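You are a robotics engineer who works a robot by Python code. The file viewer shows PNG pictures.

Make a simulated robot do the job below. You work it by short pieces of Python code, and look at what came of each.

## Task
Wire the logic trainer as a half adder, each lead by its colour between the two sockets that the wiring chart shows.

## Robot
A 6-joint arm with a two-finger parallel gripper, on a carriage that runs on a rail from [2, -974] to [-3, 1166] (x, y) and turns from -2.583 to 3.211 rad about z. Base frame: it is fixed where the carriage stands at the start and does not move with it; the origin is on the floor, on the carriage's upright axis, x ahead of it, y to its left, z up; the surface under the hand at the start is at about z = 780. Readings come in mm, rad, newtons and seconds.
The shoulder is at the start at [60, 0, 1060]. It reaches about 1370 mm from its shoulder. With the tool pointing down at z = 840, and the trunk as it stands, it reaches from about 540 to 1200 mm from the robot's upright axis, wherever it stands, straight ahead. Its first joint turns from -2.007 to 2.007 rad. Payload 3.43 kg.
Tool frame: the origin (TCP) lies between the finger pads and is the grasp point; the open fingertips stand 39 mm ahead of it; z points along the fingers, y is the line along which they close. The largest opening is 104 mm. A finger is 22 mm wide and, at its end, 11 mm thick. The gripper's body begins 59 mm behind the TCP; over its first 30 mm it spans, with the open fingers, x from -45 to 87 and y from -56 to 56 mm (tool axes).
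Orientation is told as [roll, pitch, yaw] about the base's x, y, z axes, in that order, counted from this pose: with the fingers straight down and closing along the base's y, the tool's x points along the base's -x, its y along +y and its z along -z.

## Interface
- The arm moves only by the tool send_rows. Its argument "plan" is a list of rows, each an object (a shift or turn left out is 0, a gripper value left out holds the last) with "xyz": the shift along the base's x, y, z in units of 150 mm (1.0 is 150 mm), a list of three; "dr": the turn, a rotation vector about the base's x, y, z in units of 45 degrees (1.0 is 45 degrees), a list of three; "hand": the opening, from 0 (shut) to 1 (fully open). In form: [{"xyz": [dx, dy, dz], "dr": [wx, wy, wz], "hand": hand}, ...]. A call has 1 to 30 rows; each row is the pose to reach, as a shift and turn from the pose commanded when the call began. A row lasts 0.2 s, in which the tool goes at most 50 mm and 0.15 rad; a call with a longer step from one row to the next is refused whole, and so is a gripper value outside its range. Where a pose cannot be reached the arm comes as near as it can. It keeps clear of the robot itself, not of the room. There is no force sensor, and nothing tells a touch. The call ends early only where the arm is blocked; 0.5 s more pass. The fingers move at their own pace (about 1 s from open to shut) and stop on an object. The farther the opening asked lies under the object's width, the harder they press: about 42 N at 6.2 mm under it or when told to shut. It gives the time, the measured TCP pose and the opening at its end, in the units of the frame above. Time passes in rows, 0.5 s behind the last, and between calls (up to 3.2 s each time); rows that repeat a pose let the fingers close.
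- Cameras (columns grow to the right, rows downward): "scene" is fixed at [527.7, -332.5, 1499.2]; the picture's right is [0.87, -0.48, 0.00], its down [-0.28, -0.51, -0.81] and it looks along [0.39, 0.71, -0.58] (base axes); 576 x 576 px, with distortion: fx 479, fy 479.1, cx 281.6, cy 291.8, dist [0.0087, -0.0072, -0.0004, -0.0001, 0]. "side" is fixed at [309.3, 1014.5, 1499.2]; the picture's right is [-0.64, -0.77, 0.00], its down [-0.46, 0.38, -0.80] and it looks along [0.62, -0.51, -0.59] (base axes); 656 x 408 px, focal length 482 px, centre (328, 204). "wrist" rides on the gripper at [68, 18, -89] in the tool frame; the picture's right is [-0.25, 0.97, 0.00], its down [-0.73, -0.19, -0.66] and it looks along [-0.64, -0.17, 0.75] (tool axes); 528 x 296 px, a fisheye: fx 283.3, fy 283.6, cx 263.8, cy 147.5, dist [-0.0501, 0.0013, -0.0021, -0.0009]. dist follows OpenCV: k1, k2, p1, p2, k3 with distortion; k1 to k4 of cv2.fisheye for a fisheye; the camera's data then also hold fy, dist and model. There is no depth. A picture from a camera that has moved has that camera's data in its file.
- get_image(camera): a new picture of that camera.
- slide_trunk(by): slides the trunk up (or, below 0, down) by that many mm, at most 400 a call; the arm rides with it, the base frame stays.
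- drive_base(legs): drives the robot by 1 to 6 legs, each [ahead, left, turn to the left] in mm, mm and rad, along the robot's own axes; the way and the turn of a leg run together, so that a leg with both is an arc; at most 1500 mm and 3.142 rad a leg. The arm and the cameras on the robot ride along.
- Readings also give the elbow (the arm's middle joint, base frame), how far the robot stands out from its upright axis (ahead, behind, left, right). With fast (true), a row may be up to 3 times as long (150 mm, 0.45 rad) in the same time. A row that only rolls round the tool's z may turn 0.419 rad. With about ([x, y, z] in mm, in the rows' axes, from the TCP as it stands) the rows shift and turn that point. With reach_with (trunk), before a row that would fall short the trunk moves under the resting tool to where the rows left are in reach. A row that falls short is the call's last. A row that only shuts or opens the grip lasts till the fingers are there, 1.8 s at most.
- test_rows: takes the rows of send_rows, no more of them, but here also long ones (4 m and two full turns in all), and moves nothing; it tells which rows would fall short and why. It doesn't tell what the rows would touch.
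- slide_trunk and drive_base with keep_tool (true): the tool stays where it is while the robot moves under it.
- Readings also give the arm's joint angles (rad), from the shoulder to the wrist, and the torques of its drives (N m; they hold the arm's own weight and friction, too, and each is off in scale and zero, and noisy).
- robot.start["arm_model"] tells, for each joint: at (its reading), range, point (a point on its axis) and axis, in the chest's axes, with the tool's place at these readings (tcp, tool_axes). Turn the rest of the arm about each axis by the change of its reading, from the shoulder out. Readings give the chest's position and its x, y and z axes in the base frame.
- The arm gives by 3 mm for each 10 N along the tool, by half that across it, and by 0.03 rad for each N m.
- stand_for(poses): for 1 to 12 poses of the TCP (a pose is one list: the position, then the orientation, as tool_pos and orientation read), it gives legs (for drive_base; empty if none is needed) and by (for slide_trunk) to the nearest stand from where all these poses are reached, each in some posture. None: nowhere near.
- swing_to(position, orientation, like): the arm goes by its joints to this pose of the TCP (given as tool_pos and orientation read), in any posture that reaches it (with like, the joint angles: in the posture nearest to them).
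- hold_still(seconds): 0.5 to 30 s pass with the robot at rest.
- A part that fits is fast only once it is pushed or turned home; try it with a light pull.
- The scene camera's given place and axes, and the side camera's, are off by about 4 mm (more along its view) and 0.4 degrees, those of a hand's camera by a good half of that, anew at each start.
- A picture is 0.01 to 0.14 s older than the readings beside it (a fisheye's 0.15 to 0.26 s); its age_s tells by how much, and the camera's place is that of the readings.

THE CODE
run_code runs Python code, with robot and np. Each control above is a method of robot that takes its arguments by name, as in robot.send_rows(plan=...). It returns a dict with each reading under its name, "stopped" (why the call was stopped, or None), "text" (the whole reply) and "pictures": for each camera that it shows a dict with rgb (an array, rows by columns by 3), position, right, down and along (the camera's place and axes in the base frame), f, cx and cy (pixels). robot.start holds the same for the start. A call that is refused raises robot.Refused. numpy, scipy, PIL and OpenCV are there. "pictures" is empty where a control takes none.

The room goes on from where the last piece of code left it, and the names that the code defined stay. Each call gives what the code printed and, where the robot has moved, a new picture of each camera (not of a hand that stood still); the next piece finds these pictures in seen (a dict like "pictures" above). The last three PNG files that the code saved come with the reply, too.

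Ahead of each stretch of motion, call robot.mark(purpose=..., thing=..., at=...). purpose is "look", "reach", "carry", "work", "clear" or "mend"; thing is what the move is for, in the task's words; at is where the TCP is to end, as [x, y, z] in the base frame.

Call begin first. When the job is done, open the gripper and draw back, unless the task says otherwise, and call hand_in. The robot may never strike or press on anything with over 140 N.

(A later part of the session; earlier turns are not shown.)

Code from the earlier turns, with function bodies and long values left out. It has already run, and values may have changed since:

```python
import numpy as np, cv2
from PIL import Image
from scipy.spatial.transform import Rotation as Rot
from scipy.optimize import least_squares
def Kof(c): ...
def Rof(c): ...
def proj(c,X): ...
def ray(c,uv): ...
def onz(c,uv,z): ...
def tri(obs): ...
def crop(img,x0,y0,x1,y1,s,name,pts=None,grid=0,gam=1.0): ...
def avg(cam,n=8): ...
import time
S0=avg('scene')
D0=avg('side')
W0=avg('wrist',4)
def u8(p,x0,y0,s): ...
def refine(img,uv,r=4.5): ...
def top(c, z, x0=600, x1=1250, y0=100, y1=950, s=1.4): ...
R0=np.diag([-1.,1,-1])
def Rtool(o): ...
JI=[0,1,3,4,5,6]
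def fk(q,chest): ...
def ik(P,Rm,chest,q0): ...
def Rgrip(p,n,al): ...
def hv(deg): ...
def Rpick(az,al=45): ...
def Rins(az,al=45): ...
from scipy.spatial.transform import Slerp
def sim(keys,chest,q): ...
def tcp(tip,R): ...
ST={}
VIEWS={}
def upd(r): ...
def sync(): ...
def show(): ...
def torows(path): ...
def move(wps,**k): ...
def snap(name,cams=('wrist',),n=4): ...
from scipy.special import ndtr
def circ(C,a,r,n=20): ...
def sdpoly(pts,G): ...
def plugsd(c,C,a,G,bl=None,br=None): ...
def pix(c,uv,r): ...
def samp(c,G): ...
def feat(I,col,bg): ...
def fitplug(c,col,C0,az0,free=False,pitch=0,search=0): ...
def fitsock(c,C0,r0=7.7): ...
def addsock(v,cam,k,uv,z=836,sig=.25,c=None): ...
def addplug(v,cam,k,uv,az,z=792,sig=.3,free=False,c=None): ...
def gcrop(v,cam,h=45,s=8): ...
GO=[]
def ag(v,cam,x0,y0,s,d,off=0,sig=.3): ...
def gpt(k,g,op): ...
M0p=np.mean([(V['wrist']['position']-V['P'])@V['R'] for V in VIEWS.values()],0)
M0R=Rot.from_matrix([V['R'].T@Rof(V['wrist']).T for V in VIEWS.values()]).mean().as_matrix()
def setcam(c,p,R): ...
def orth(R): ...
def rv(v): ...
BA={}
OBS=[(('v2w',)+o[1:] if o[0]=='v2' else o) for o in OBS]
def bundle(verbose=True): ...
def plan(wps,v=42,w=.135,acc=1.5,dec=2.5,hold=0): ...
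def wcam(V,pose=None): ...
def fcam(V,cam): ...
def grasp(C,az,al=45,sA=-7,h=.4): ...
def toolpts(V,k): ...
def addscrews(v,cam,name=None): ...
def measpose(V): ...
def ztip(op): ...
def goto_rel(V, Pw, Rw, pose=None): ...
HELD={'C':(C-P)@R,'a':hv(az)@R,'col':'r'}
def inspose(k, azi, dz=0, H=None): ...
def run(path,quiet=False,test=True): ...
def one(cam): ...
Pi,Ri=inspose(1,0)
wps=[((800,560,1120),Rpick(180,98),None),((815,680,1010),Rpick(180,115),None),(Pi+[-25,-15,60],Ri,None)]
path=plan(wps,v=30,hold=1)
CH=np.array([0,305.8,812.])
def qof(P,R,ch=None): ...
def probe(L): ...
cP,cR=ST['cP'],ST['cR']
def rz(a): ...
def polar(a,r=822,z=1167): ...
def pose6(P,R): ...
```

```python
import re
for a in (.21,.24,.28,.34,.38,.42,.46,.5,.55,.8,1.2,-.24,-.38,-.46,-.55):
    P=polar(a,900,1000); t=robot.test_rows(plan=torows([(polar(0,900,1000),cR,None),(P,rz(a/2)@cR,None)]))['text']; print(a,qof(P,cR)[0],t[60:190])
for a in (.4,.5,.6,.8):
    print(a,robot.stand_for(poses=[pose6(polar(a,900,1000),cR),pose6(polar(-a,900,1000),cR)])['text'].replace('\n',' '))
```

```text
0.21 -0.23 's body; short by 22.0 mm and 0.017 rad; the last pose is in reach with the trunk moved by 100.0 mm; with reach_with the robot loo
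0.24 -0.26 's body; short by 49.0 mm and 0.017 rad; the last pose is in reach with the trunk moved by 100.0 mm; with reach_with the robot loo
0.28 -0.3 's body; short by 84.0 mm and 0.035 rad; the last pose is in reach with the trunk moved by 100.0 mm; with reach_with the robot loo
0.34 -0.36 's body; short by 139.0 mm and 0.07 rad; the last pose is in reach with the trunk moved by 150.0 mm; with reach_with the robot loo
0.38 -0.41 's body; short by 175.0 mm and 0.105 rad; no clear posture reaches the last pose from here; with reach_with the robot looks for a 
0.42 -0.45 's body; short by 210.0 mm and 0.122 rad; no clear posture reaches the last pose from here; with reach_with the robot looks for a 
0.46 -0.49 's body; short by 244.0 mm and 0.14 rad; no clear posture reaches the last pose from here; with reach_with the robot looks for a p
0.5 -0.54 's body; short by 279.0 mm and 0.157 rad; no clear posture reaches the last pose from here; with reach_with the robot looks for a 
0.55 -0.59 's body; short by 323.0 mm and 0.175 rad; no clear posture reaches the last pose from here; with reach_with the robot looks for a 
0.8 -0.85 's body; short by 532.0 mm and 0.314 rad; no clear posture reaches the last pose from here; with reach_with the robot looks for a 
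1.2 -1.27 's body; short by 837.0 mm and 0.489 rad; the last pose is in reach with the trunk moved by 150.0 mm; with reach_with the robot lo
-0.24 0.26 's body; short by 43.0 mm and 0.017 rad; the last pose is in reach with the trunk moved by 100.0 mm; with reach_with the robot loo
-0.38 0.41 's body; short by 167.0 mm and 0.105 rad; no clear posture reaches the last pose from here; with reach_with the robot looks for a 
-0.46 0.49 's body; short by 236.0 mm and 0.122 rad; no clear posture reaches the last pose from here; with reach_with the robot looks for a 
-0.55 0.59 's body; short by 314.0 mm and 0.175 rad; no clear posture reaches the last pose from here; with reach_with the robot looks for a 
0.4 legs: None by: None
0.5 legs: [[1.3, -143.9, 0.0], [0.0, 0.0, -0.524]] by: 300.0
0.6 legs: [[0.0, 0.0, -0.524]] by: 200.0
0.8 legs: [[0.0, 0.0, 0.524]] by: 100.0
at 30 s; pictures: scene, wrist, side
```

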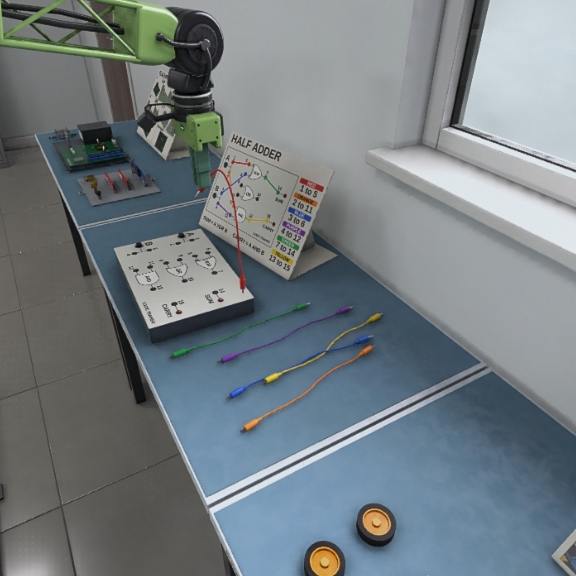

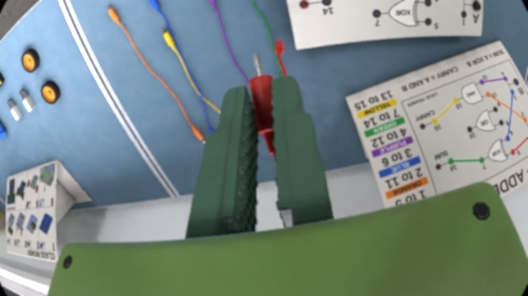

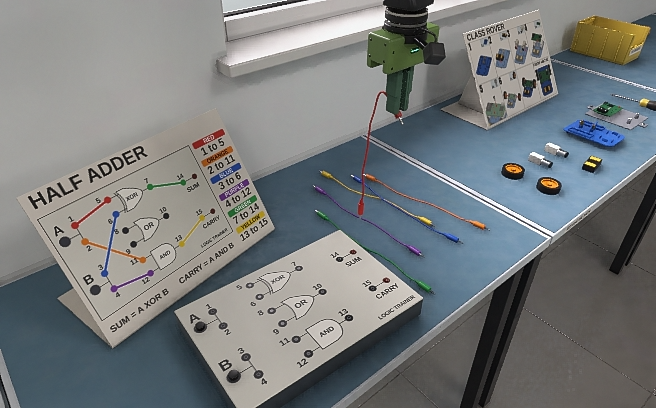

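```python
def sim(keys,chest,q):
    for (P0,Ra,_),(P1,Rb,nm) in zip(keys[:-1],keys[1:]):
        sl=Slerp([0,1],Rot.from_matrix([Ra,Rb])); n=int(np.ceil((Rot.from_matrix(Rb@Ra.T).magnitude()+.01)/.14))+1; mx=0; m6=9
        for s in np.linspace(0,1,n+1)[1:]:
            q2,e=ik(P0+(P1-P0)*s,sl(s).as_matrix(),chest,q); mx=max(mx,np.abs(q2-q).max()); q=q2; m6=min(m6,q[4])
        print('  ',nm,np.round(q,2),'maxstep %.2f min q6 %.2f'%(mx,m6))
for by,bz,a1 in [(525,965,60),(525,965,75)]:
    print(by,bz,a1); ks=[(cP,cR,'')]
    def I(k,a): return inspose(k,a)+('ins%d'%k,)
    def G(p,a): return grasp(p,a)+('pick',)
    def Hh(x,y,a=0): return (np.array([x,y,1150.]),rz(np.radians(a))@R0,'high')
    ks+=[I(1,a1),G([850,570,835],-95),I(5,a1),G([759,187,786],191),Hh(800,400,20),I(2,a1),G([800,570,835],-95),I(11,a1),G([769,272,786],190),Hh(760,450,20),I(4,a1),G([730,570,835],-90),I(12,a1),G([709,434,786],182),I(7,a1),G([860,400,786],-90),I(14,a1),G([860,277,786],185),I(13,a1),G([760,400,786],-90),I(15,a1)]
    sim(ks,np.array([0,by,bz]),np.array(ST['r']['joint angles'])[JI])
```

```text
525 965 60
   ins1 [-0.18  0.8   1.93  1.83  0.59 -2.57] maxstep 0.43 min q6 0.40
   pick [-0.26  0.87  1.74 -0.86  1.06 -0.58] maxstep 0.38 min q6 0.36
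   ins5 [-0.07  0.8   1.93  1.7   0.63 -2.55] maxstep 0.35 min q6 0.39
   pick [ 0.34  1.    1.51 -0.38  1.36 -0.31] maxstep 0.28 min q6 0.49
   high [ 0.17  0.44  1.69 -0.    1.01 -0.52] maxstep 0.09 min q6 1.01
   ins2 [-0.19  0.77  2.03  1.93  0.61 -2.68] maxstep 0.38 min q6 0.42
   pick [-0.27  0.83  1.86 -0.89  1.02 -0.5 ] maxstep 0.43 min q6 0.31
   ins11 [-0.1   0.71  2.28  2.05  0.71 -2.96] maxstep 0.59 min q6 0.24
   pick [ 0.25  0.99  1.55 -0.3   1.36 -0.24] maxstep 0.39 min q6 0.39
   high [ 0.11  0.38  1.8  -0.    0.97 -0.46] maxstep 0.10 min q6 0.97
   ins4 [-0.24  0.71  2.29  2.22  0.69 -2.98] maxstep 0.50 min q6 0.37
   pick [-0.31  0.77  2.05 -1.01  0.92 -0.38] maxstep 0.72 min q6 0.17
   ins12 [-0.1   0.7   2.36  2.13  0.74 -3.04] maxstep 0.75 min q6 0.16
   pick [ 0.1   0.92  1.77 -0.1   1.24 -0.06] maxstep 0.43 min q6 0.35
   ins7 [ 0.07  0.78  1.98  1.62  0.69 -2.6 ] maxstep 0.30 min q6 0.48
   pick [-0.05  0.9   1.82 -1.14  0.89 -0.55] maxstep 0.33 min q6 0.37
   ins14 [ 0.18  0.77  2.03  1.56  0.73 -2.66] maxstep 0.35 min q6 0.36
   pick [ 0.24  1.09  1.26 -0.23  1.56 -0.23] maxstep 0.29 min q6 0.55
   ins13 [ 0.07  0.7   2.33  1.92  0.75 -3.  ] maxstep 0.38 min q6 0.44
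   pick [-0.06  0.84  2.06 -1.28  0.83 -0.33] maxstep 0.69 min q6 0.18
   ins15 [ 0.2   0.72  2.26  1.72  0.75 -2.91] maxstep 0.57 min q6 0.20
525 965 75
   ins1 [-0.15  0.83  1.84  1.47  0.71 -2.45] maxstep 0.42 min q6 0.53
   pick [-0.26  0.87  1.74 -0.86  1.06 -0.58] maxstep 0.26 min q6 0.50
   ins5 [-0.04  0.83  1.83  1.37  0.76 -2.45] maxstep 0.25 min q6 0.52
   pick [ 0.34  1.    1.51 -0.38  1.36 -0.31] maxstep 0.20 min q6 0.64
   high [ 0.17  0.44  1.69 -0.    1.01 -0.52] maxstep 0.09 min q6 1.01
   ins2 [-0.16  0.8   1.94  1.55  0.7  -2.55] maxstep 0.27 min q6 0.55
   pick [-0.27  0.83  1.86 -0.89  1.02 -0.5 ] maxstep 0.30 min q6 0.44
   ins11 [-0.06  0.73  2.2   1.67  0.74 -2.84] maxstep 0.38 min q6 0.35
   pick [ 0.25  0.99  1.55 -0.3   1.36 -0.24] maxstep 0.28 min q6 0.51
   high [ 0.11  0.38  1.8  -0.    0.97 -0.46] maxstep 0.10 min q6 0.97
   ins4 [-0.2   0.73  2.21  1.82  0.71 -2.86] maxstep 0.35 min q6 0.47
   pick [-0.31  0.77  2.05 -1.01  0.92 -0.38] maxstep 0.44 min q6 0.28
   ins12 [-0.07  0.71  2.28  1.75  0.75 -2.93] maxstep 0.48 min q6 0.27
   pick [ 0.1   0.92  1.77 -0.1   1.24 -0.06] maxstep 0.31 min q6 0.46
   ins7 [ 0.08  0.81  1.88  1.3   0.81 -2.52] maxstep 0.23 min q6 0.62
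   pick [-0.05  0.9   1.82 -1.14  0.89 -0.55] maxstep 0.26 min q6 0.47
   ins14 [ 0.19  0.8   1.93  1.25  0.84 -2.58] maxstep 0.28 min q6 0.45
   pick [ 0.24  1.09  1.26 -0.23  1.56 -0.23] maxstep 0.22 min q6 0.69
   ins13 [ 0.1   0.72  2.24  1.55  0.77 -2.89] maxstep 0.28 min q6 0.56
   pick [-0.06  0.84  2.06 -1.28  0.83 -0.33] maxstep 0.45 min q6 0.26
   ins15 [ 0.22  0.74  2.16  1.38  0.8  -2.8 ] maxstep 0.42 min q6 0.29
at 30 s; pictures: none, as the robot has not moved
```

```python
Pi,Ri=inspose(1,70)
robot.mark(purpose='carry',thing='red lead, first plug to socket 1',at=Pi.tolist())
r=robot.slide_trunk(by=155,keep_tool=True); upd(r); show()
r=robot.drive_base(legs=[[0,220,0]],keep_tool=True); upd(r); show(); print(r['text']); sync()
CH=np.array(r['chest position'])
for L in ([grasp([759,187,786],191)],[grasp([730,570,835],-90)],[grasp([730,570,835],-90),inspose(12,90)],[inspose(4,80)],[inspose(1,70)]): probe(L)
```

```text
t 33.0 P [ 807.3  455.9 1163.8] err [-0.7 -0.8 -2.9] rot err [-0.006  -0.006  -0.0011] open 11.6 stopped None
   q [-0.206, 0.443, 0.0, 1.651, -0.009, 1.031, 0.204] tq [-1.34, -36.26, 0.2, -21.9, 0.55, 0.14, 0.38]
t 38.0 P [ 806.3  454.5 1164.1] err [-1.7 -2.2 -2.6] rot err [-0.004  -0.006  -0.0011] open 11.6 stopped None
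   q [0.087, 0.426, 0.0, 1.679, -0.003, 1.018, -0.091] tq [-1.69, -34.25, 0.1, -21.54, 0.66, 0.11, 0.28]
t: 38.0
tool_pos: [806.3, 454.5, 1164.1]
orientation: [-0.004, -0.018, 0.001]
opening: 11.6
joint angles: [0.087, 0.426, 0.0, 1.679, -0.003, 1.018, -0.091]
joint torques: [-1.69, -34.25, 0.1, -21.54, 0.66, 0.11, 0.28]
elbow: [383.8, 494.4, 1572.7]
trunk travel left (down, up): [-580.0, 410.0]
robot x, y, heading: [-0.4, 527.4, -0.006]
stands out: [863.0, 303.0, 874.0, 1728.0]
chest position: [-0.0, 524.2, 964.0]
chest axes: [[1.0, -0.0048, 0.0], [0.0048, 1.0, 0.0001], [0.0, -0.0001, 1.0]]
[[774.0, 190.0, 804.0]] [ 0.34  1.    1.51 -0.38  1.36 -0.31] every row is in reach
[[730.0, 585.0, 853.0]] [-0.31  0.77  2.05 -1.01  0.92 -0.39] every row is in reach
[[705.0, 713.0, 858.0]] [-0.06  0.73  2.18  1.4   0.8  -2.82] every row is in reach
[[722.0, 797.0, 858.0]] [-0.19  0.73  2.18 -1.44 -0.73  0.33] every row is in reach
[[878.0, 791.0, 858.0]] [-0.16  0.82  1.88 -1.56 -0.67  0.66] every row is in reach
at 38 s; pictures: scene, wrist, side
```

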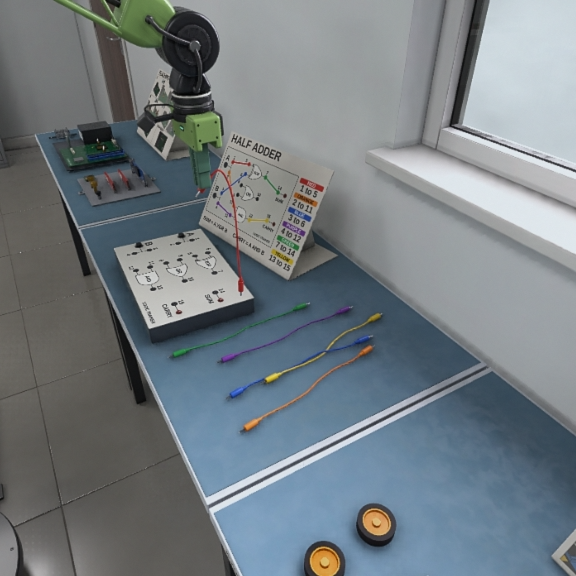

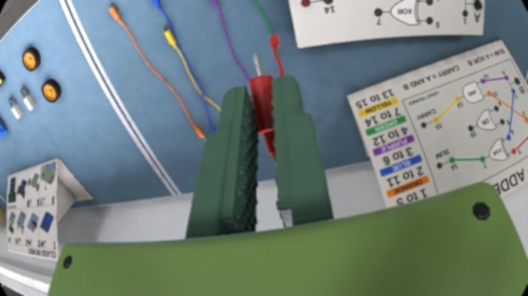

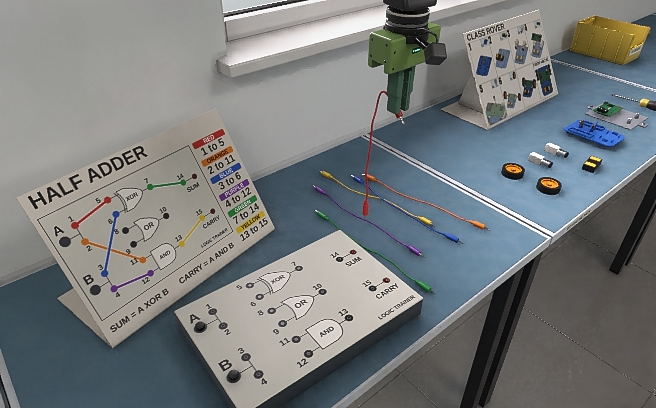

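```python
def run(path,quiet=False,test=True):
    if test and len(path)<=30:
        t=robot.test_rows(plan=torows(path))['text']
        if 'every row is in reach' not in t: print('TEST:',t); raise RuntimeError('path not reachable')
    while path:
        part,path=path[:30],path[30:]
        r=robot.send_rows(plan=torows(part)); upd(r)
        ST['cP']=part[-1][0].copy(); ST['cR']=part[-1][1].copy()
        if r['stopped'] or any('reach' in k for k in r):
            print(r['text']); sync(); raise RuntimeError('ended early')
    if not quiet: show()
    return r
def qpath(path):
    q=np.array(ST['r']['joint angles'])[JI]; Q=[q]
    for P,R,h in path: q,e=ik(P,R,CH,q); Q.append(q)
    Q=np.array(Q); print('rows',len(path),'max dq',np.round(np.abs(np.diff(Q,axis=0)).max(0),2),'min',np.round(Q.min(0),2),'max',np.round(Q.max(0),2))
AZI=55; Pi,Ri=inspose(1,AZI)
wps=[((803,555,1148),Rpick(188,92),None,32),((812,600,1110),Rpick(200,98),None,26),((838,680,1030),Rpick(220,115),None,30),(Pi-25*hv(AZI)+[0,0,35],Ri,None,30)]
path=plan(wps,hold=1); qpath(path); run(path)
V=snap('r4',('wrist','scene','side'),2); c=wcam(V); P,R=measpose(V)
crop(c['rgb'],0,0,528,200,3,'a.png',pts=proj(c,[BA['pts'][k] for k in(1,2,3)]+[P+R@(HELD['C']+HELD['a']*s) for s in(26,13,-13)]),grid=20)
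crop(V['side']['rgb'],170,180,430,400,5,'b.png'); crop(V['scene']['rgb'],100,170,300,350,5,'c.png')
```

```text
rows 18 max dq [0.05 0.04 0.03 0.29 0.1  0.32] min [-0.17  0.42  1.68 -0.    0.36 -2.57] max [ 0.09  0.73  2.    1.9   1.02 -0.09]
t 41.8 P [859.2 772.7 892. ] err [-0.5 -0.3 -0.5] rot err [-0.003  -0.0005 -0.0061] open 11.6 stopped None
   q [-0.178, 0.731, 0.0, 1.993, 1.906, 0.553, -2.571] tq [-1.06, -42.88, -0.81, -12.94, 0.62, 1.18, 0.38]
at 43 s; pictures: scene, wrist, side, a.png, b.png, c.png
```

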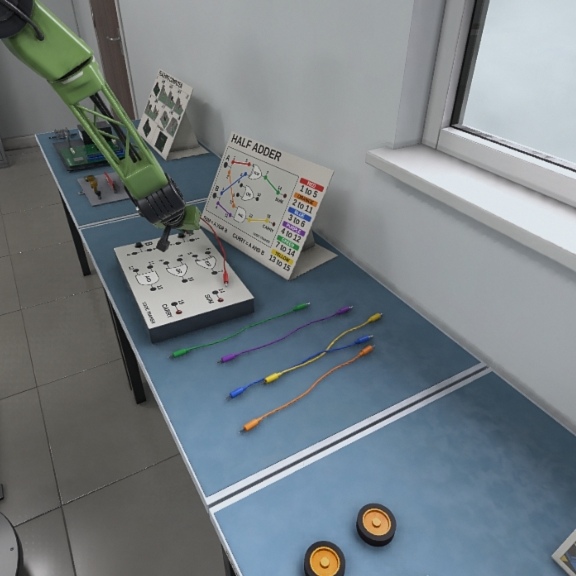

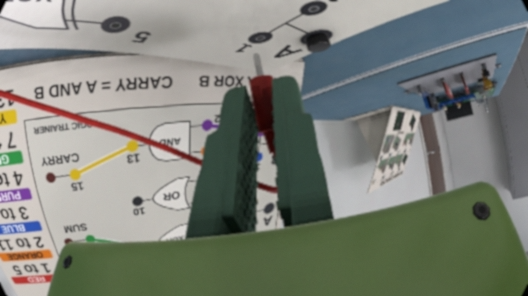

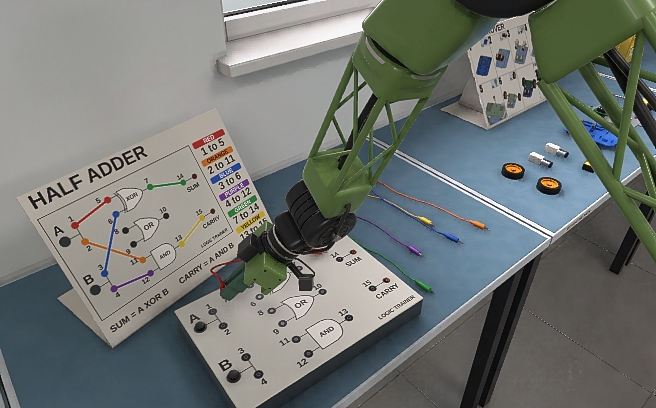

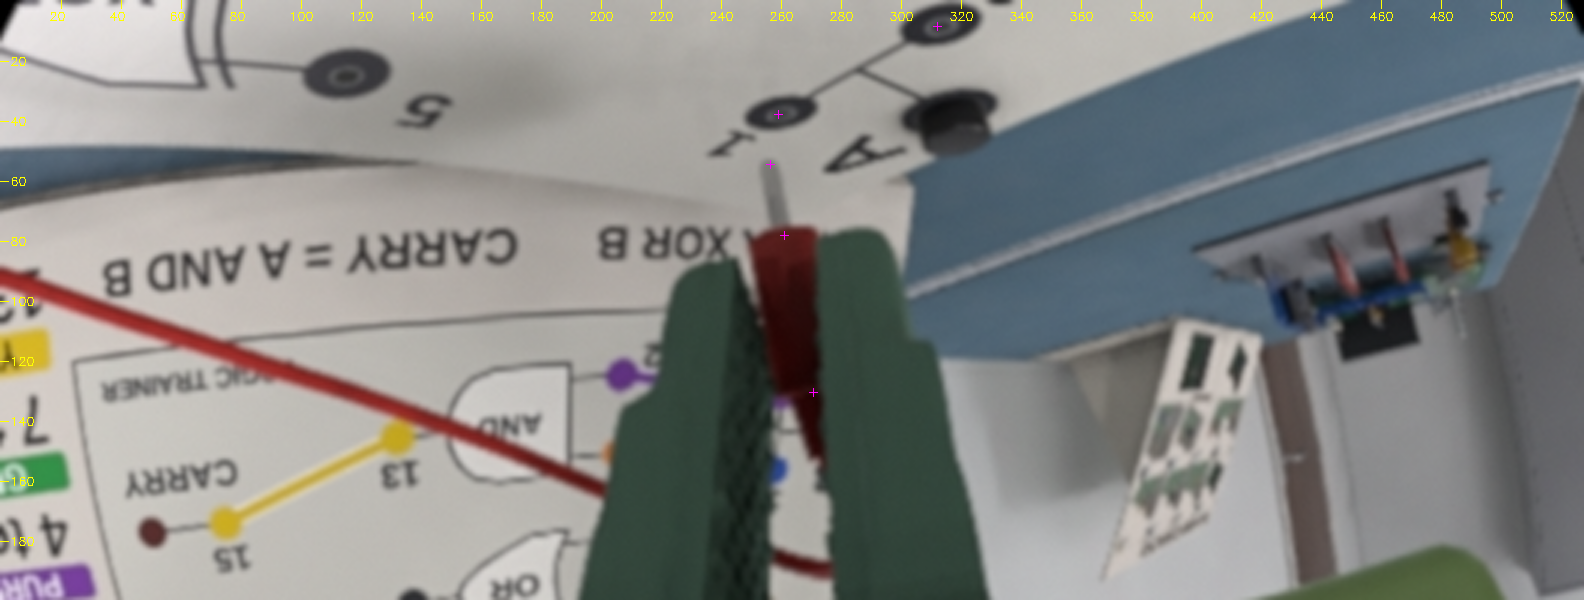

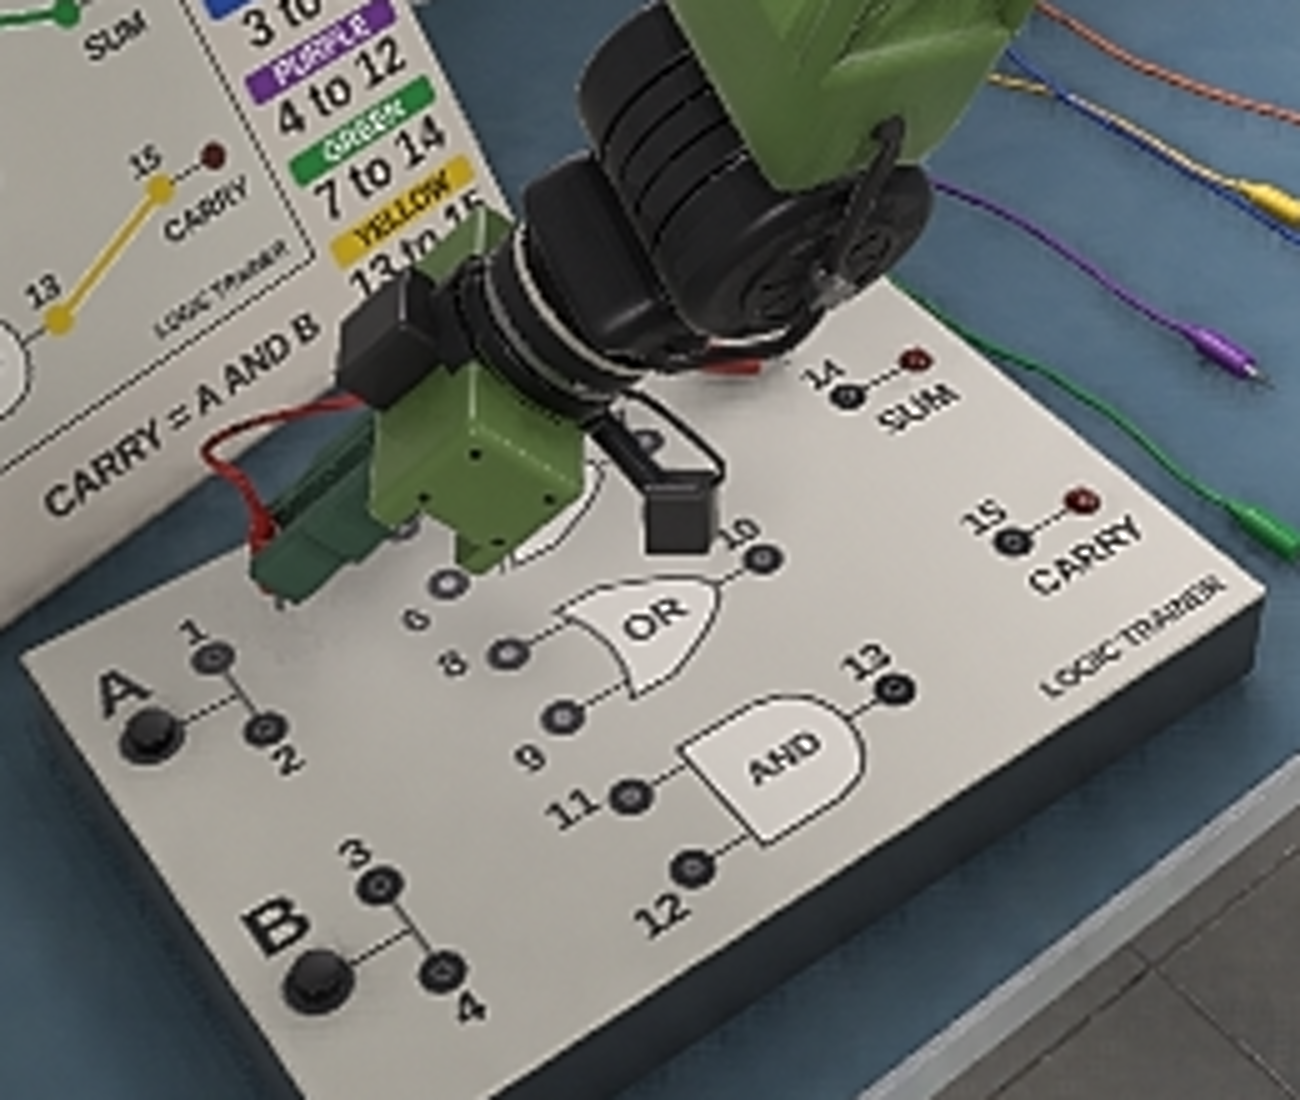

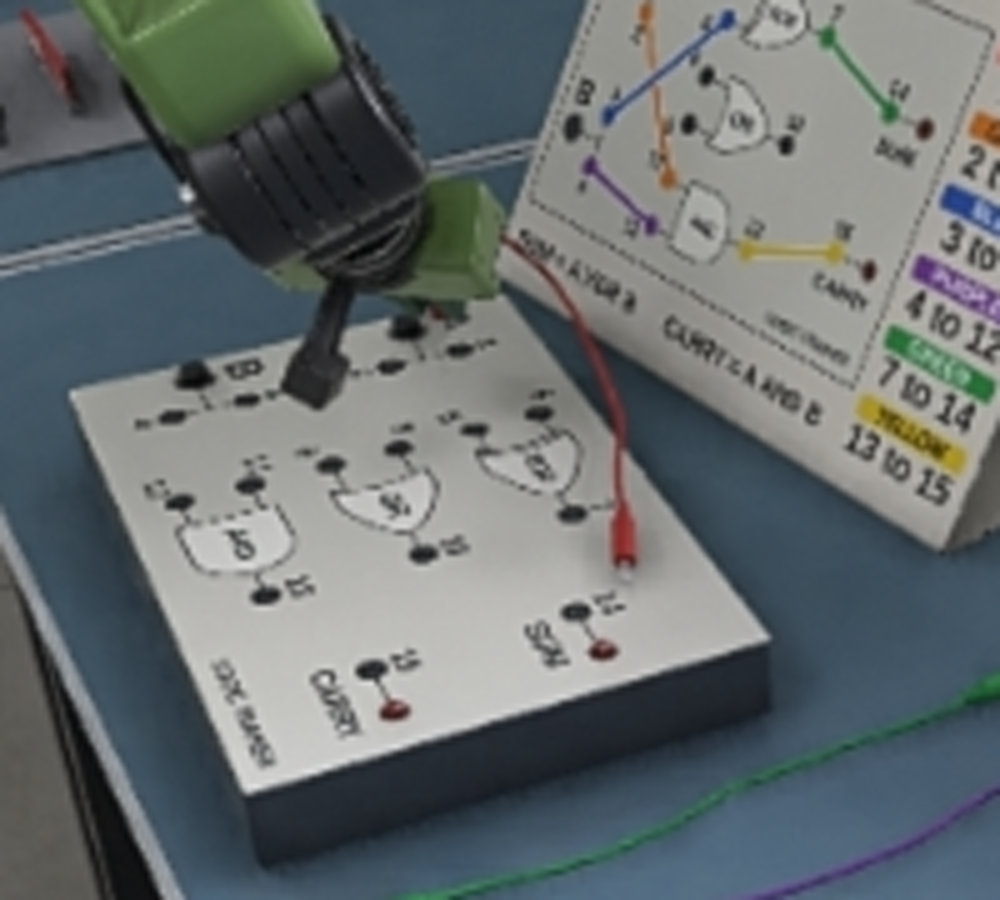

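```python
def bundle(verbose=True,only=None):
    vs=sorted({o[0] for o in OBS+GO}); pk=sorted({o[2] for o in OBS},key=str)
    x0=[np.zeros(18),np.zeros(6*len(vs)),BA['g'],[BA['zs'],BA['zp']]]
    for k in pk:
        if k in BA['pts']: x0.append(BA['pts'][k][:2])
        else:
            o=[o for o in OBS if o[2]==k][0]; x0.append(onz(VIEWS[o[0]][o[1]],o[3],830 if isinstance(k,int) else 787)[0,:2])
    x0=np.concatenate([np.array(a,float) for a in x0]); MP={v:measpose(VIEWS[v]) for v in vs}
    SG=np.array([[8,8,8,20,20,20] if VIEWS[v].get('loose') else [.65,.65,.35,1.2,1.2,1.2] for v in vs])
    grp={}
    for o in OBS: grp.setdefault((o[0],o[1]),[]).append(('w',)+o[2:])
    for o in GO: grp.setdefault((o[0],o[1]),[]).append(('g',)+o[2:])
    RS,RD=orth(Rof(S0).T),orth(Rof(D0).T); n=18+6*len(vs)
    def unpack(x):
        B={'scene':setcam(S0,S0['position']+x[0:3],rv(x[3:6]/1000)@RS),'side':setcam(D0,D0['position']+x[6:9],rv(x[9:12]/1000)@RD),'Mp':M0p+x[12:15],'MR':rv(x[15:18]/1000)@M0R}
        X=x[18:n].reshape(-1,6); RR=Rot.from_rotvec(X[:,3:]/1000).as_matrix()
        B['pose']={v:(MP[v][0]+X[i,:3],RR[i]@MP[v][1]) for i,v in enumerate(vs)}
        B['g']=x[n:n+12]; B['zs'],B['zp']=x[n+12:n+14]
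        B['pts']={k:np.r_[x[n+14+2*i:n+16+2*i],B['zs'] if isinstance(k,int) else B['zp']] for i,k in enumerate(pk)}
        return B
    def res(x,det=False):
        B=unpack(x); r=[x[0:3]/4,x[3:6]/5,x[6:9]/4,x[9:12]/5,x[12:15]/2,x[15:18]/3,(x[18:n].reshape(-1,6)/SG).ravel(),(B['g'][8:11]-[11,0,39])/[.4,.5,.5]]
        for (v,cam),L in grp.items():
            P,R=B['pose'][v]; c=B[cam] if cam!='wrist' else setcam(W0,P+R@B['Mp'],R@B['MR'])
            X=[B['pts'][l[1]] if l[0]=='w' else P+R@gpt(l[1],B['g'],VIEWS[v]['open']) for l in L]
            e=proj(c,X)-np.array([l[2] for l in L]); r.append((e/np.array([l[3] for l in L])[:,None]).ravel())
            if det and (only is None or v in only): print(v,cam,'rms %.2f'%np.sqrt((e**2).mean()),{l[1]:np.round(a,1).tolist() for l,a in zip(L,e) if np.abs(a).max()>2*l[3]} or '',end='; ')
        return np.concatenate(r)
    s=least_squares(res,x0,loss='soft_l1',f_scale=2,x_scale='jac',max_nfev=15); BA.update(unpack(s.x))
    sd=np.sqrt(np.diag(np.linalg.pinv(s.jac.T@s.jac)))
    if verbose:
        res(s.x,True); print('\nmount',np.round(s.x[12:18],1).tolist(),'sd',np.round(sd[12:18],1).tolist()); print('poses',{v:a for v,a in zip(vs,np.round(s.x[18:n].reshape(-1,6),1).tolist()) if only is None or v in only}); print('g',np.round(BA['g'][8:],1).tolist())
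        print('zs %.1f zp %.1f'%(BA['zs'],BA['zp']),np.round(sd[n+12:n+14],2)); print({k:np.round(p[:2],1).tolist() for k,p in BA['pts'].items() if isinstance(k,int)})
def seesock(v,ks,sig=.25):
    c=wcam(VIEWS[v])
    for k in ks: addsock(v,'wrist',k,proj(c,BA['pts'][k])[0],z=BA['zs'],c=c,sig=sig)
seesock('r4',[1,2,5]); addscrews('r4','side'); addscrews('r4','scene')
t=time.time(); bundle(); print(time.time()-t)
def tipview(vs,name,s=10):
    ims=[]
    for v in vs:
        V=VIEWS[v]; c=wcam(V); P,R=measpose(V)
        pts=[P+R@(HELD['C']+HELD['a']*a) for a in(26,13,-13)]
        ims.append(crop(c['rgb'],235,25,290,140,s,None,pts=proj(c,pts),grid=10,gam=.7))
    Image.fromarray(np.hstack(ims)).save(name)
tipview(['r2','r3','r4'],'a.png',9)
```

```text
r4 wrist 1 [884.  809.  829.3] [ 1.07 -0.14] [-0.39  1.02  0.03]
r4 wrist 2 [844.2 810.7 829.3] [ 1.26 -0.09] [-0.32  1.06  0.03]
r4 wrist 5 [896.4 723.9 829.3] [ 2.   -0.58] [-0.24  0.99  0.03]
r4 side [('S++h', [0.63, -0.42]), ('S-+l', [0.55, -0.43]), ('S-+h', [0.69, -0.48])]
r4 scene []
v0 scene rms 0.13 ; v0 side rms 0.09 ; v2w wrist rms 0.03 ; v3 wrist rms 0.15 ; v0 wrist rms 0.44 ; v1 wrist rms 0.15 ; r1 wrist rms 0.09 ; r4 wrist rms 0.02 ; v1 scene rms 0.29 ; v1 side rms 0.22 ; v2 scene rms 0.12 ; v2 side rms 0.20 ; v3 side rms 0.18 ; v3 scene rms 0.09 ; r1 scene rms 0.10 ; r1 side rms 0.23 ; r4 side rms 0.04 ; 
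mount [-0.5, -1.0, -0.4, -1.7, -0.9, -0.4] sd [0.3, 0.2, 0.5, 1.3, 1.6, 1.4]
poses {'r1': [1.1, -0.5, -0.3, -0.2, -0.4, -0.1], 'r4': [0.0, -0.3, 0.0, 0.0, -0.1, 0.1], 'v0': [0.0, -0.0, -0.1, 0.4, -0.6, -0.5], 'v1': [-0.0, -0.0, -0.3, -0.2, 1.1, 0.2], 'v2': [-0.6, 1.2, 0.4, -0.3, -0.5, 0.1], 'v2w': [4.6, -1.0, -1.9, -3.5, -19.1, -1.0], 'v3': [-0.3, 0.0, 0.5, 0.3, 0.1, 0.8]}
g [10.6, 0.8, 39.1, 27.0]
zs 828.9 zp 785.5 [0.49 0.58]
{1: [884.5, 809.2], 10: [796.7, 627.7], 11: [741.0, 730.1], 12: [704.9, 731.6], 13: [718.7, 631.0], 14: [843.3, 545.5], 15: [743.4, 549.5], 2: [844.5, 810.9], 3: [764.5, 814.3], 4: [724.6, 816.0], 5: [896.9, 723.7], 6: [860.9, 725.0], 7: [874.6, 624.4], 8: [819.0, 726.8], 9: [783.0, 728.3]}
2.699070692062378
at 43 s; pictures: a.png
```

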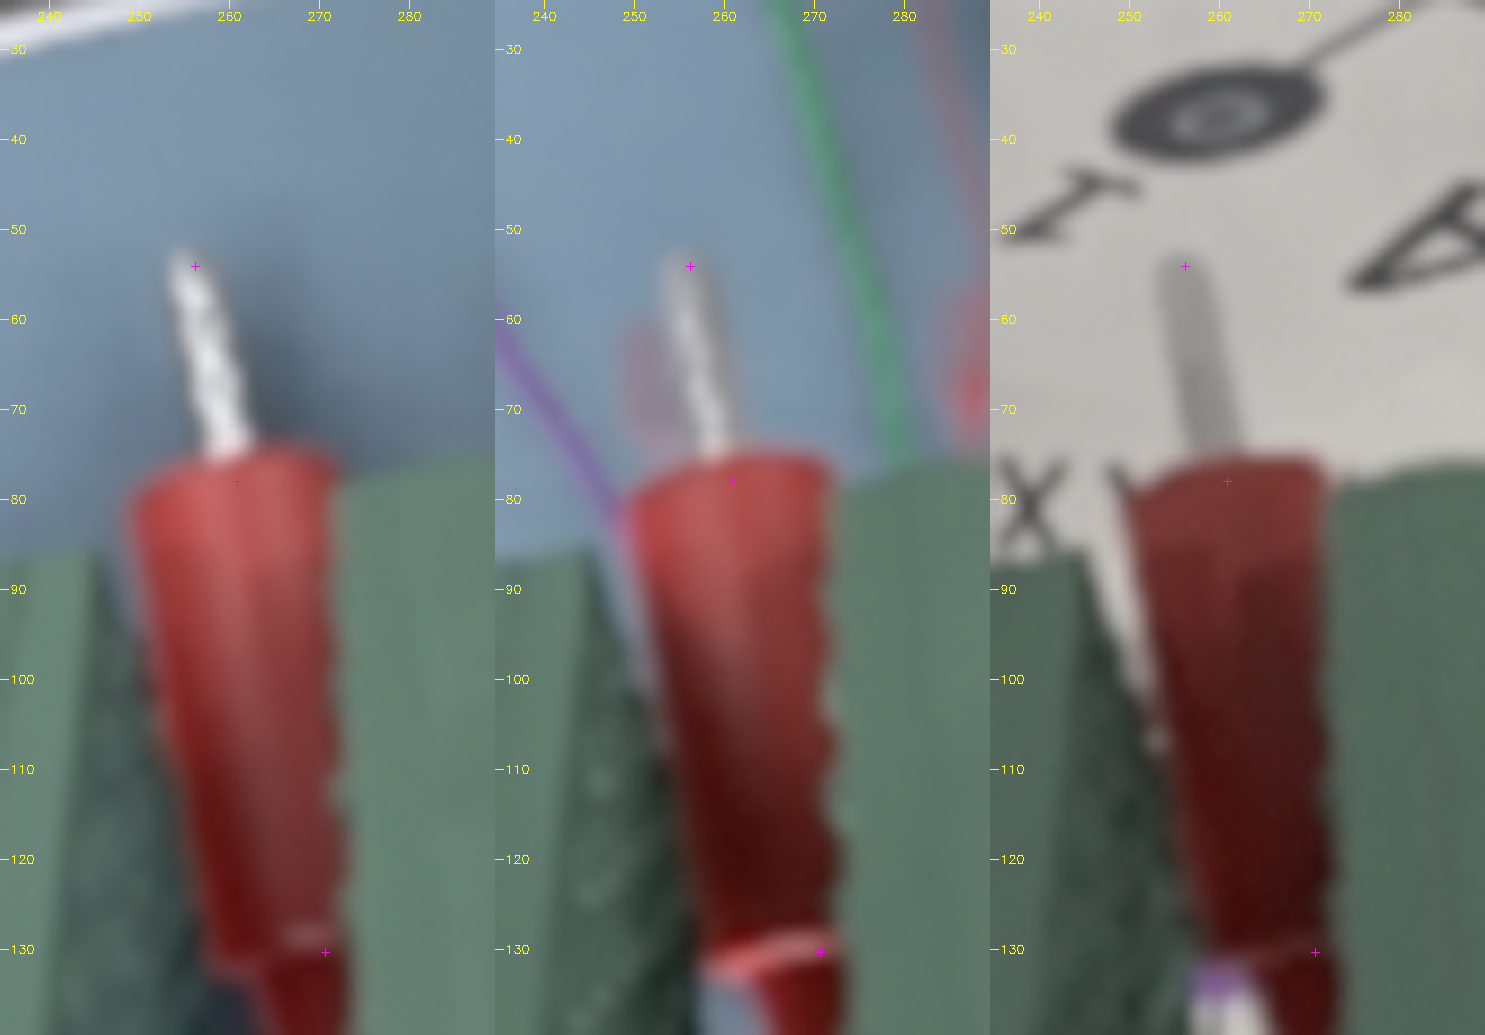

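```python
PINL=14.
Pw,Rw=inspose(1,AZI,17); Pc,Rc=goto_rel(VIEWS['r4'],Pw,Rw,BA['pose']['r4'])
move([(Pc,Rc,None)],v=14,hold=1)
def localpose(v,ks,verbose=True):
    # the tool pose of view v from its readings and the sockets that its wrist picture shows
    V=VIEWS[v]; P0,R0_=measpose(V); c=wcam(V); U=[]
    for k in ks:
        C,inf=fitsock2(c,BA['pts'][k],V); U.append(proj(c,C)[0])
        if verbose: print('  sock',k,np.round(C-BA['pts'][k],2)[:2],np.round(inf,2))
    def res(x):
        cc=wcam(V,(P0+x[:3],rv(x[3:]/1000)@R0_))
        return np.r_[x/[.8,.8,.35,1.2,1.2,1.2],((proj(cc,[BA['pts'][k] for k in ks])-U)/np.array([.25]+[.4]*(len(ks)-1))[:,None]).ravel()]
    s=least_squares(res,np.zeros(6)); V['pose']=(P0+s.x[:3],rv(s.x[3:]/1000)@R0_); V['socks']=dict(zip(ks,U))
    if verbose: print('  pose corr',np.round(s.x,2),'res',np.round(s.fun[6:],1))
    return V['pose']
def fitsock2(c,C0,V,r0=7.4):
    C0=np.array(C0,float); P,R=measpose(V); up=np.array([0,0,1.])
    for it in range(3):
        e=proj(c,circ(C0,up,r0,32)); G=pix(c,e,5); sd=sdpoly(e,G); k=sd<(2.2 if it else 3.5)
        if HELD:
            Cw=P+R@HELD['C']; a=R@HELD['a']; k&=sdpoly(proj(c,np.vstack([circ(Cw+a*27,a,1.7),circ(Cw,a,1.7)])),G)>2.5
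            k&=sdpoly(proj(c,np.vstack([circ(Cw+a*13,a,6),circ(Cw,a,6)])),G)>2.5
        I=samp(c,G); k&=(I.max(1)-I.min(1))<35
        G=G[k]; F=samp(c,G).mean(1)/255
        def res(p):
            C=C0+[p[0],p[1],0]
            M=ndtr(-sdpoly(proj(c,circ(C,up,r0+p[2],32)),G)/p[3]); M2=ndtr(-sdpoly(proj(c,circ(C,up,3.5,16)),G)/p[3]); M3=ndtr(-sdpoly(proj(c,circ(C,up,2,16)),G)/p[3])
            A=np.c_[M,M2,M3,np.ones(len(M))]; co=np.linalg.lstsq(A,F,rcond=None)[0]
            return A@co-F
        s=least_squares(res,[0,0,0,1.],loss='soft_l1',f_scale=.03,bounds=([-25,-25,-1.,.5],[25,25,1.,2.]),max_nfev=25); C0=C0+[s.x[0],s.x[1],0]
    return C0,np.r_[s.x[2:],np.std(s.fun)]
def hoverview(v,k,pose=None,name='a.png'):
    V=VIEWS[v]; P,R=pose or V.get('pose') or measpose(V); c=wcam(V,(P,R)); pts=[P+R@(HELD['C']+HELD['a']*s) for s in(27,13,-13)]+[BA['pts'][k]]
    print('tip - socket',np.round(pts[0]-pts[3],2),'front z',np.round(pts[1][2]-BA['zs'],2),'axis',np.round(R@HELD['a'],3))
    ims=[crop(c['rgb'],225,25,305,140,8,None,pts=proj(c,pts),grid=10,gam=.7)]
    for cam in('side','scene'):
        if cam in V:
            d=fcam(V,cam); u=proj(d,pts[3])[0].astype(int); ims.append(crop(d['rgb'],u[0]-12,u[1]-31,u[0]+13,u[1]+15,20,None,pts=proj(d,pts),grid=10,gam=.7))
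    Image.fromarray(np.hstack(ims)).save(name)
V=snap('r5',('wrist','side','scene'),3); localpose('r5',[1,2,5]); hoverview('r5',1)
```

```text
t 45.9 P [875.9 794.3 874.2] err [ 1.7 -0.3  0. ] rot err [ 0.0025  0.0007 -0.0022] open 11.6 stopped None
   q [-0.201, 0.771, 0.0, 1.953, 1.925, 0.555, -2.576] tq [-1.95, -43.06, -0.37, -13.8, 0.64, 1.15, 0.4]
  sock 1 [2.35 1.3 ] [0.2  1.11 0.02]
  sock 2 [1.75 1.11] [0.15 1.02 0.03]
  sock 5 [2.33 0.25] [0.2  0.95 0.02]
  pose corr [-1.29 -0.16 -0.6  -0.07  0.24  0.01] res [-0.  -0.7 -0.   0.1  0.2 -0.1]
tip - socket [-0.26  0.14  2.3 ] front z 16.3 axis [-0.001  0.005 -1.   ]
at 46 s; pictures: scene, wrist, side, a.png
```

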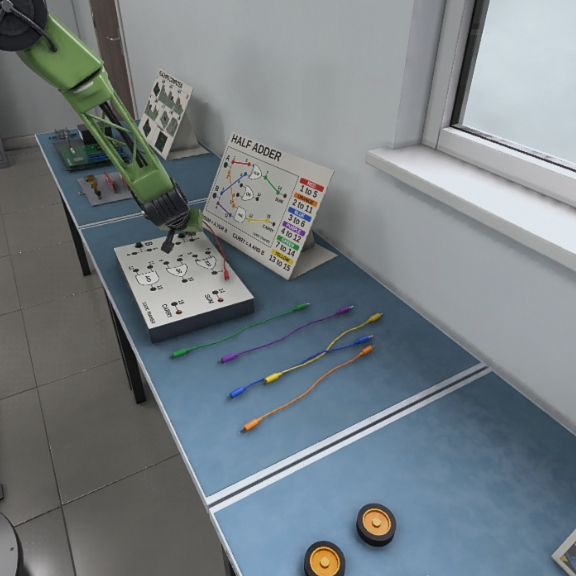

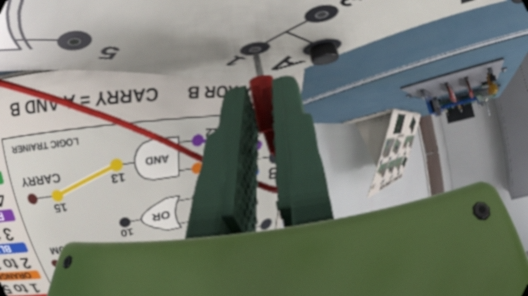

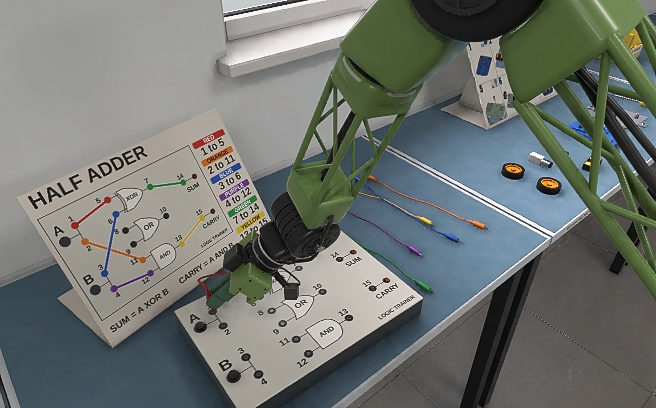

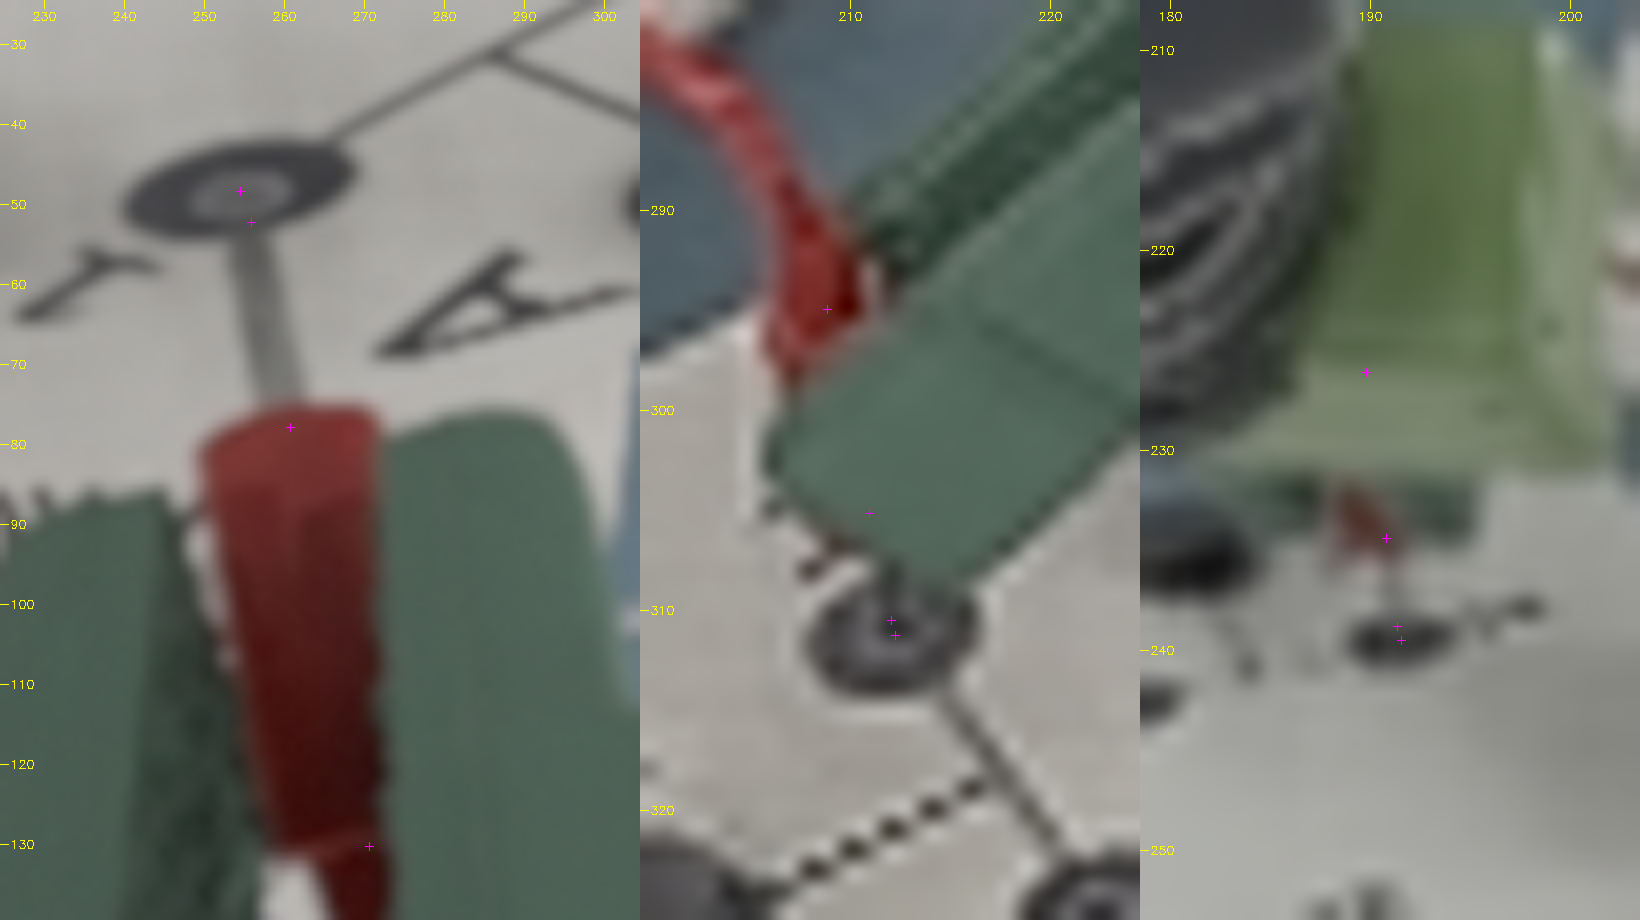

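```python
def tipworld(v,s=27):
    P,R=VIEWS[v].get('pose') or measpose(VIEWS[v]); return P+R@(HELD['C']+HELD['a']*s)
def push(v,k,azi,over=3.,corr=True):
    e=tipworld(v)-BA['pts'][k]; fz=tipworld(v,13)[2]-BA['zs']; P0=ST['cP'].copy(); R=ST['cR']
    lat=-np.r_[e[:2],0]*(1 if corr else 0)
    ds=[min(1.,e[2]*.4),e[2]+1.5,e[2]+5.5,e[2]+10,fz,fz+over*.7,fz+over,fz+over]
    path=[(P0+lat+[0,0,-d]+hv(azi)*max(0,d-fz)*.3,R,None) for d in ds]
    return run(path)
robot.mark(purpose='work',thing='red plug into socket 1',at=inspose(1,AZI)[0].tolist())
push('r5',1,AZI)
V=snap('r6',('wrist','side','scene'),3); localpose('r6',[2,5]); hoverview('r6',1)
```

```text
t 47.6 P [874.1 794.9 858.5] err [-0.8 -0.3  3.6] rot err [ 0.0054 -0.0022 -0.0029] open 11.6 stopped None
   q [-0.201, 0.792, 0.0, 1.957, 1.965, 0.567, -2.621] tq [-3.03, -39.65, 0.07, -9.69, 0.49, -0.08, 0.41]
  sock 2 [0.4  0.72] [0.25 1.19 0.03]
  sock 5 [ 0.84 -0.16] [0.22 0.98 0.02]
  pose corr [ 0.04  0.21 -0.38  0.01 -0.09  0.06] res [-0.2 -0.2  0.3 -0.1]
tip - socket [ -0.19   0.3  -12.94] front z 1.06 axis [ 0.002  0.009 -1.   ]
at 48 s; pictures: scene, wrist, side, a.png
```

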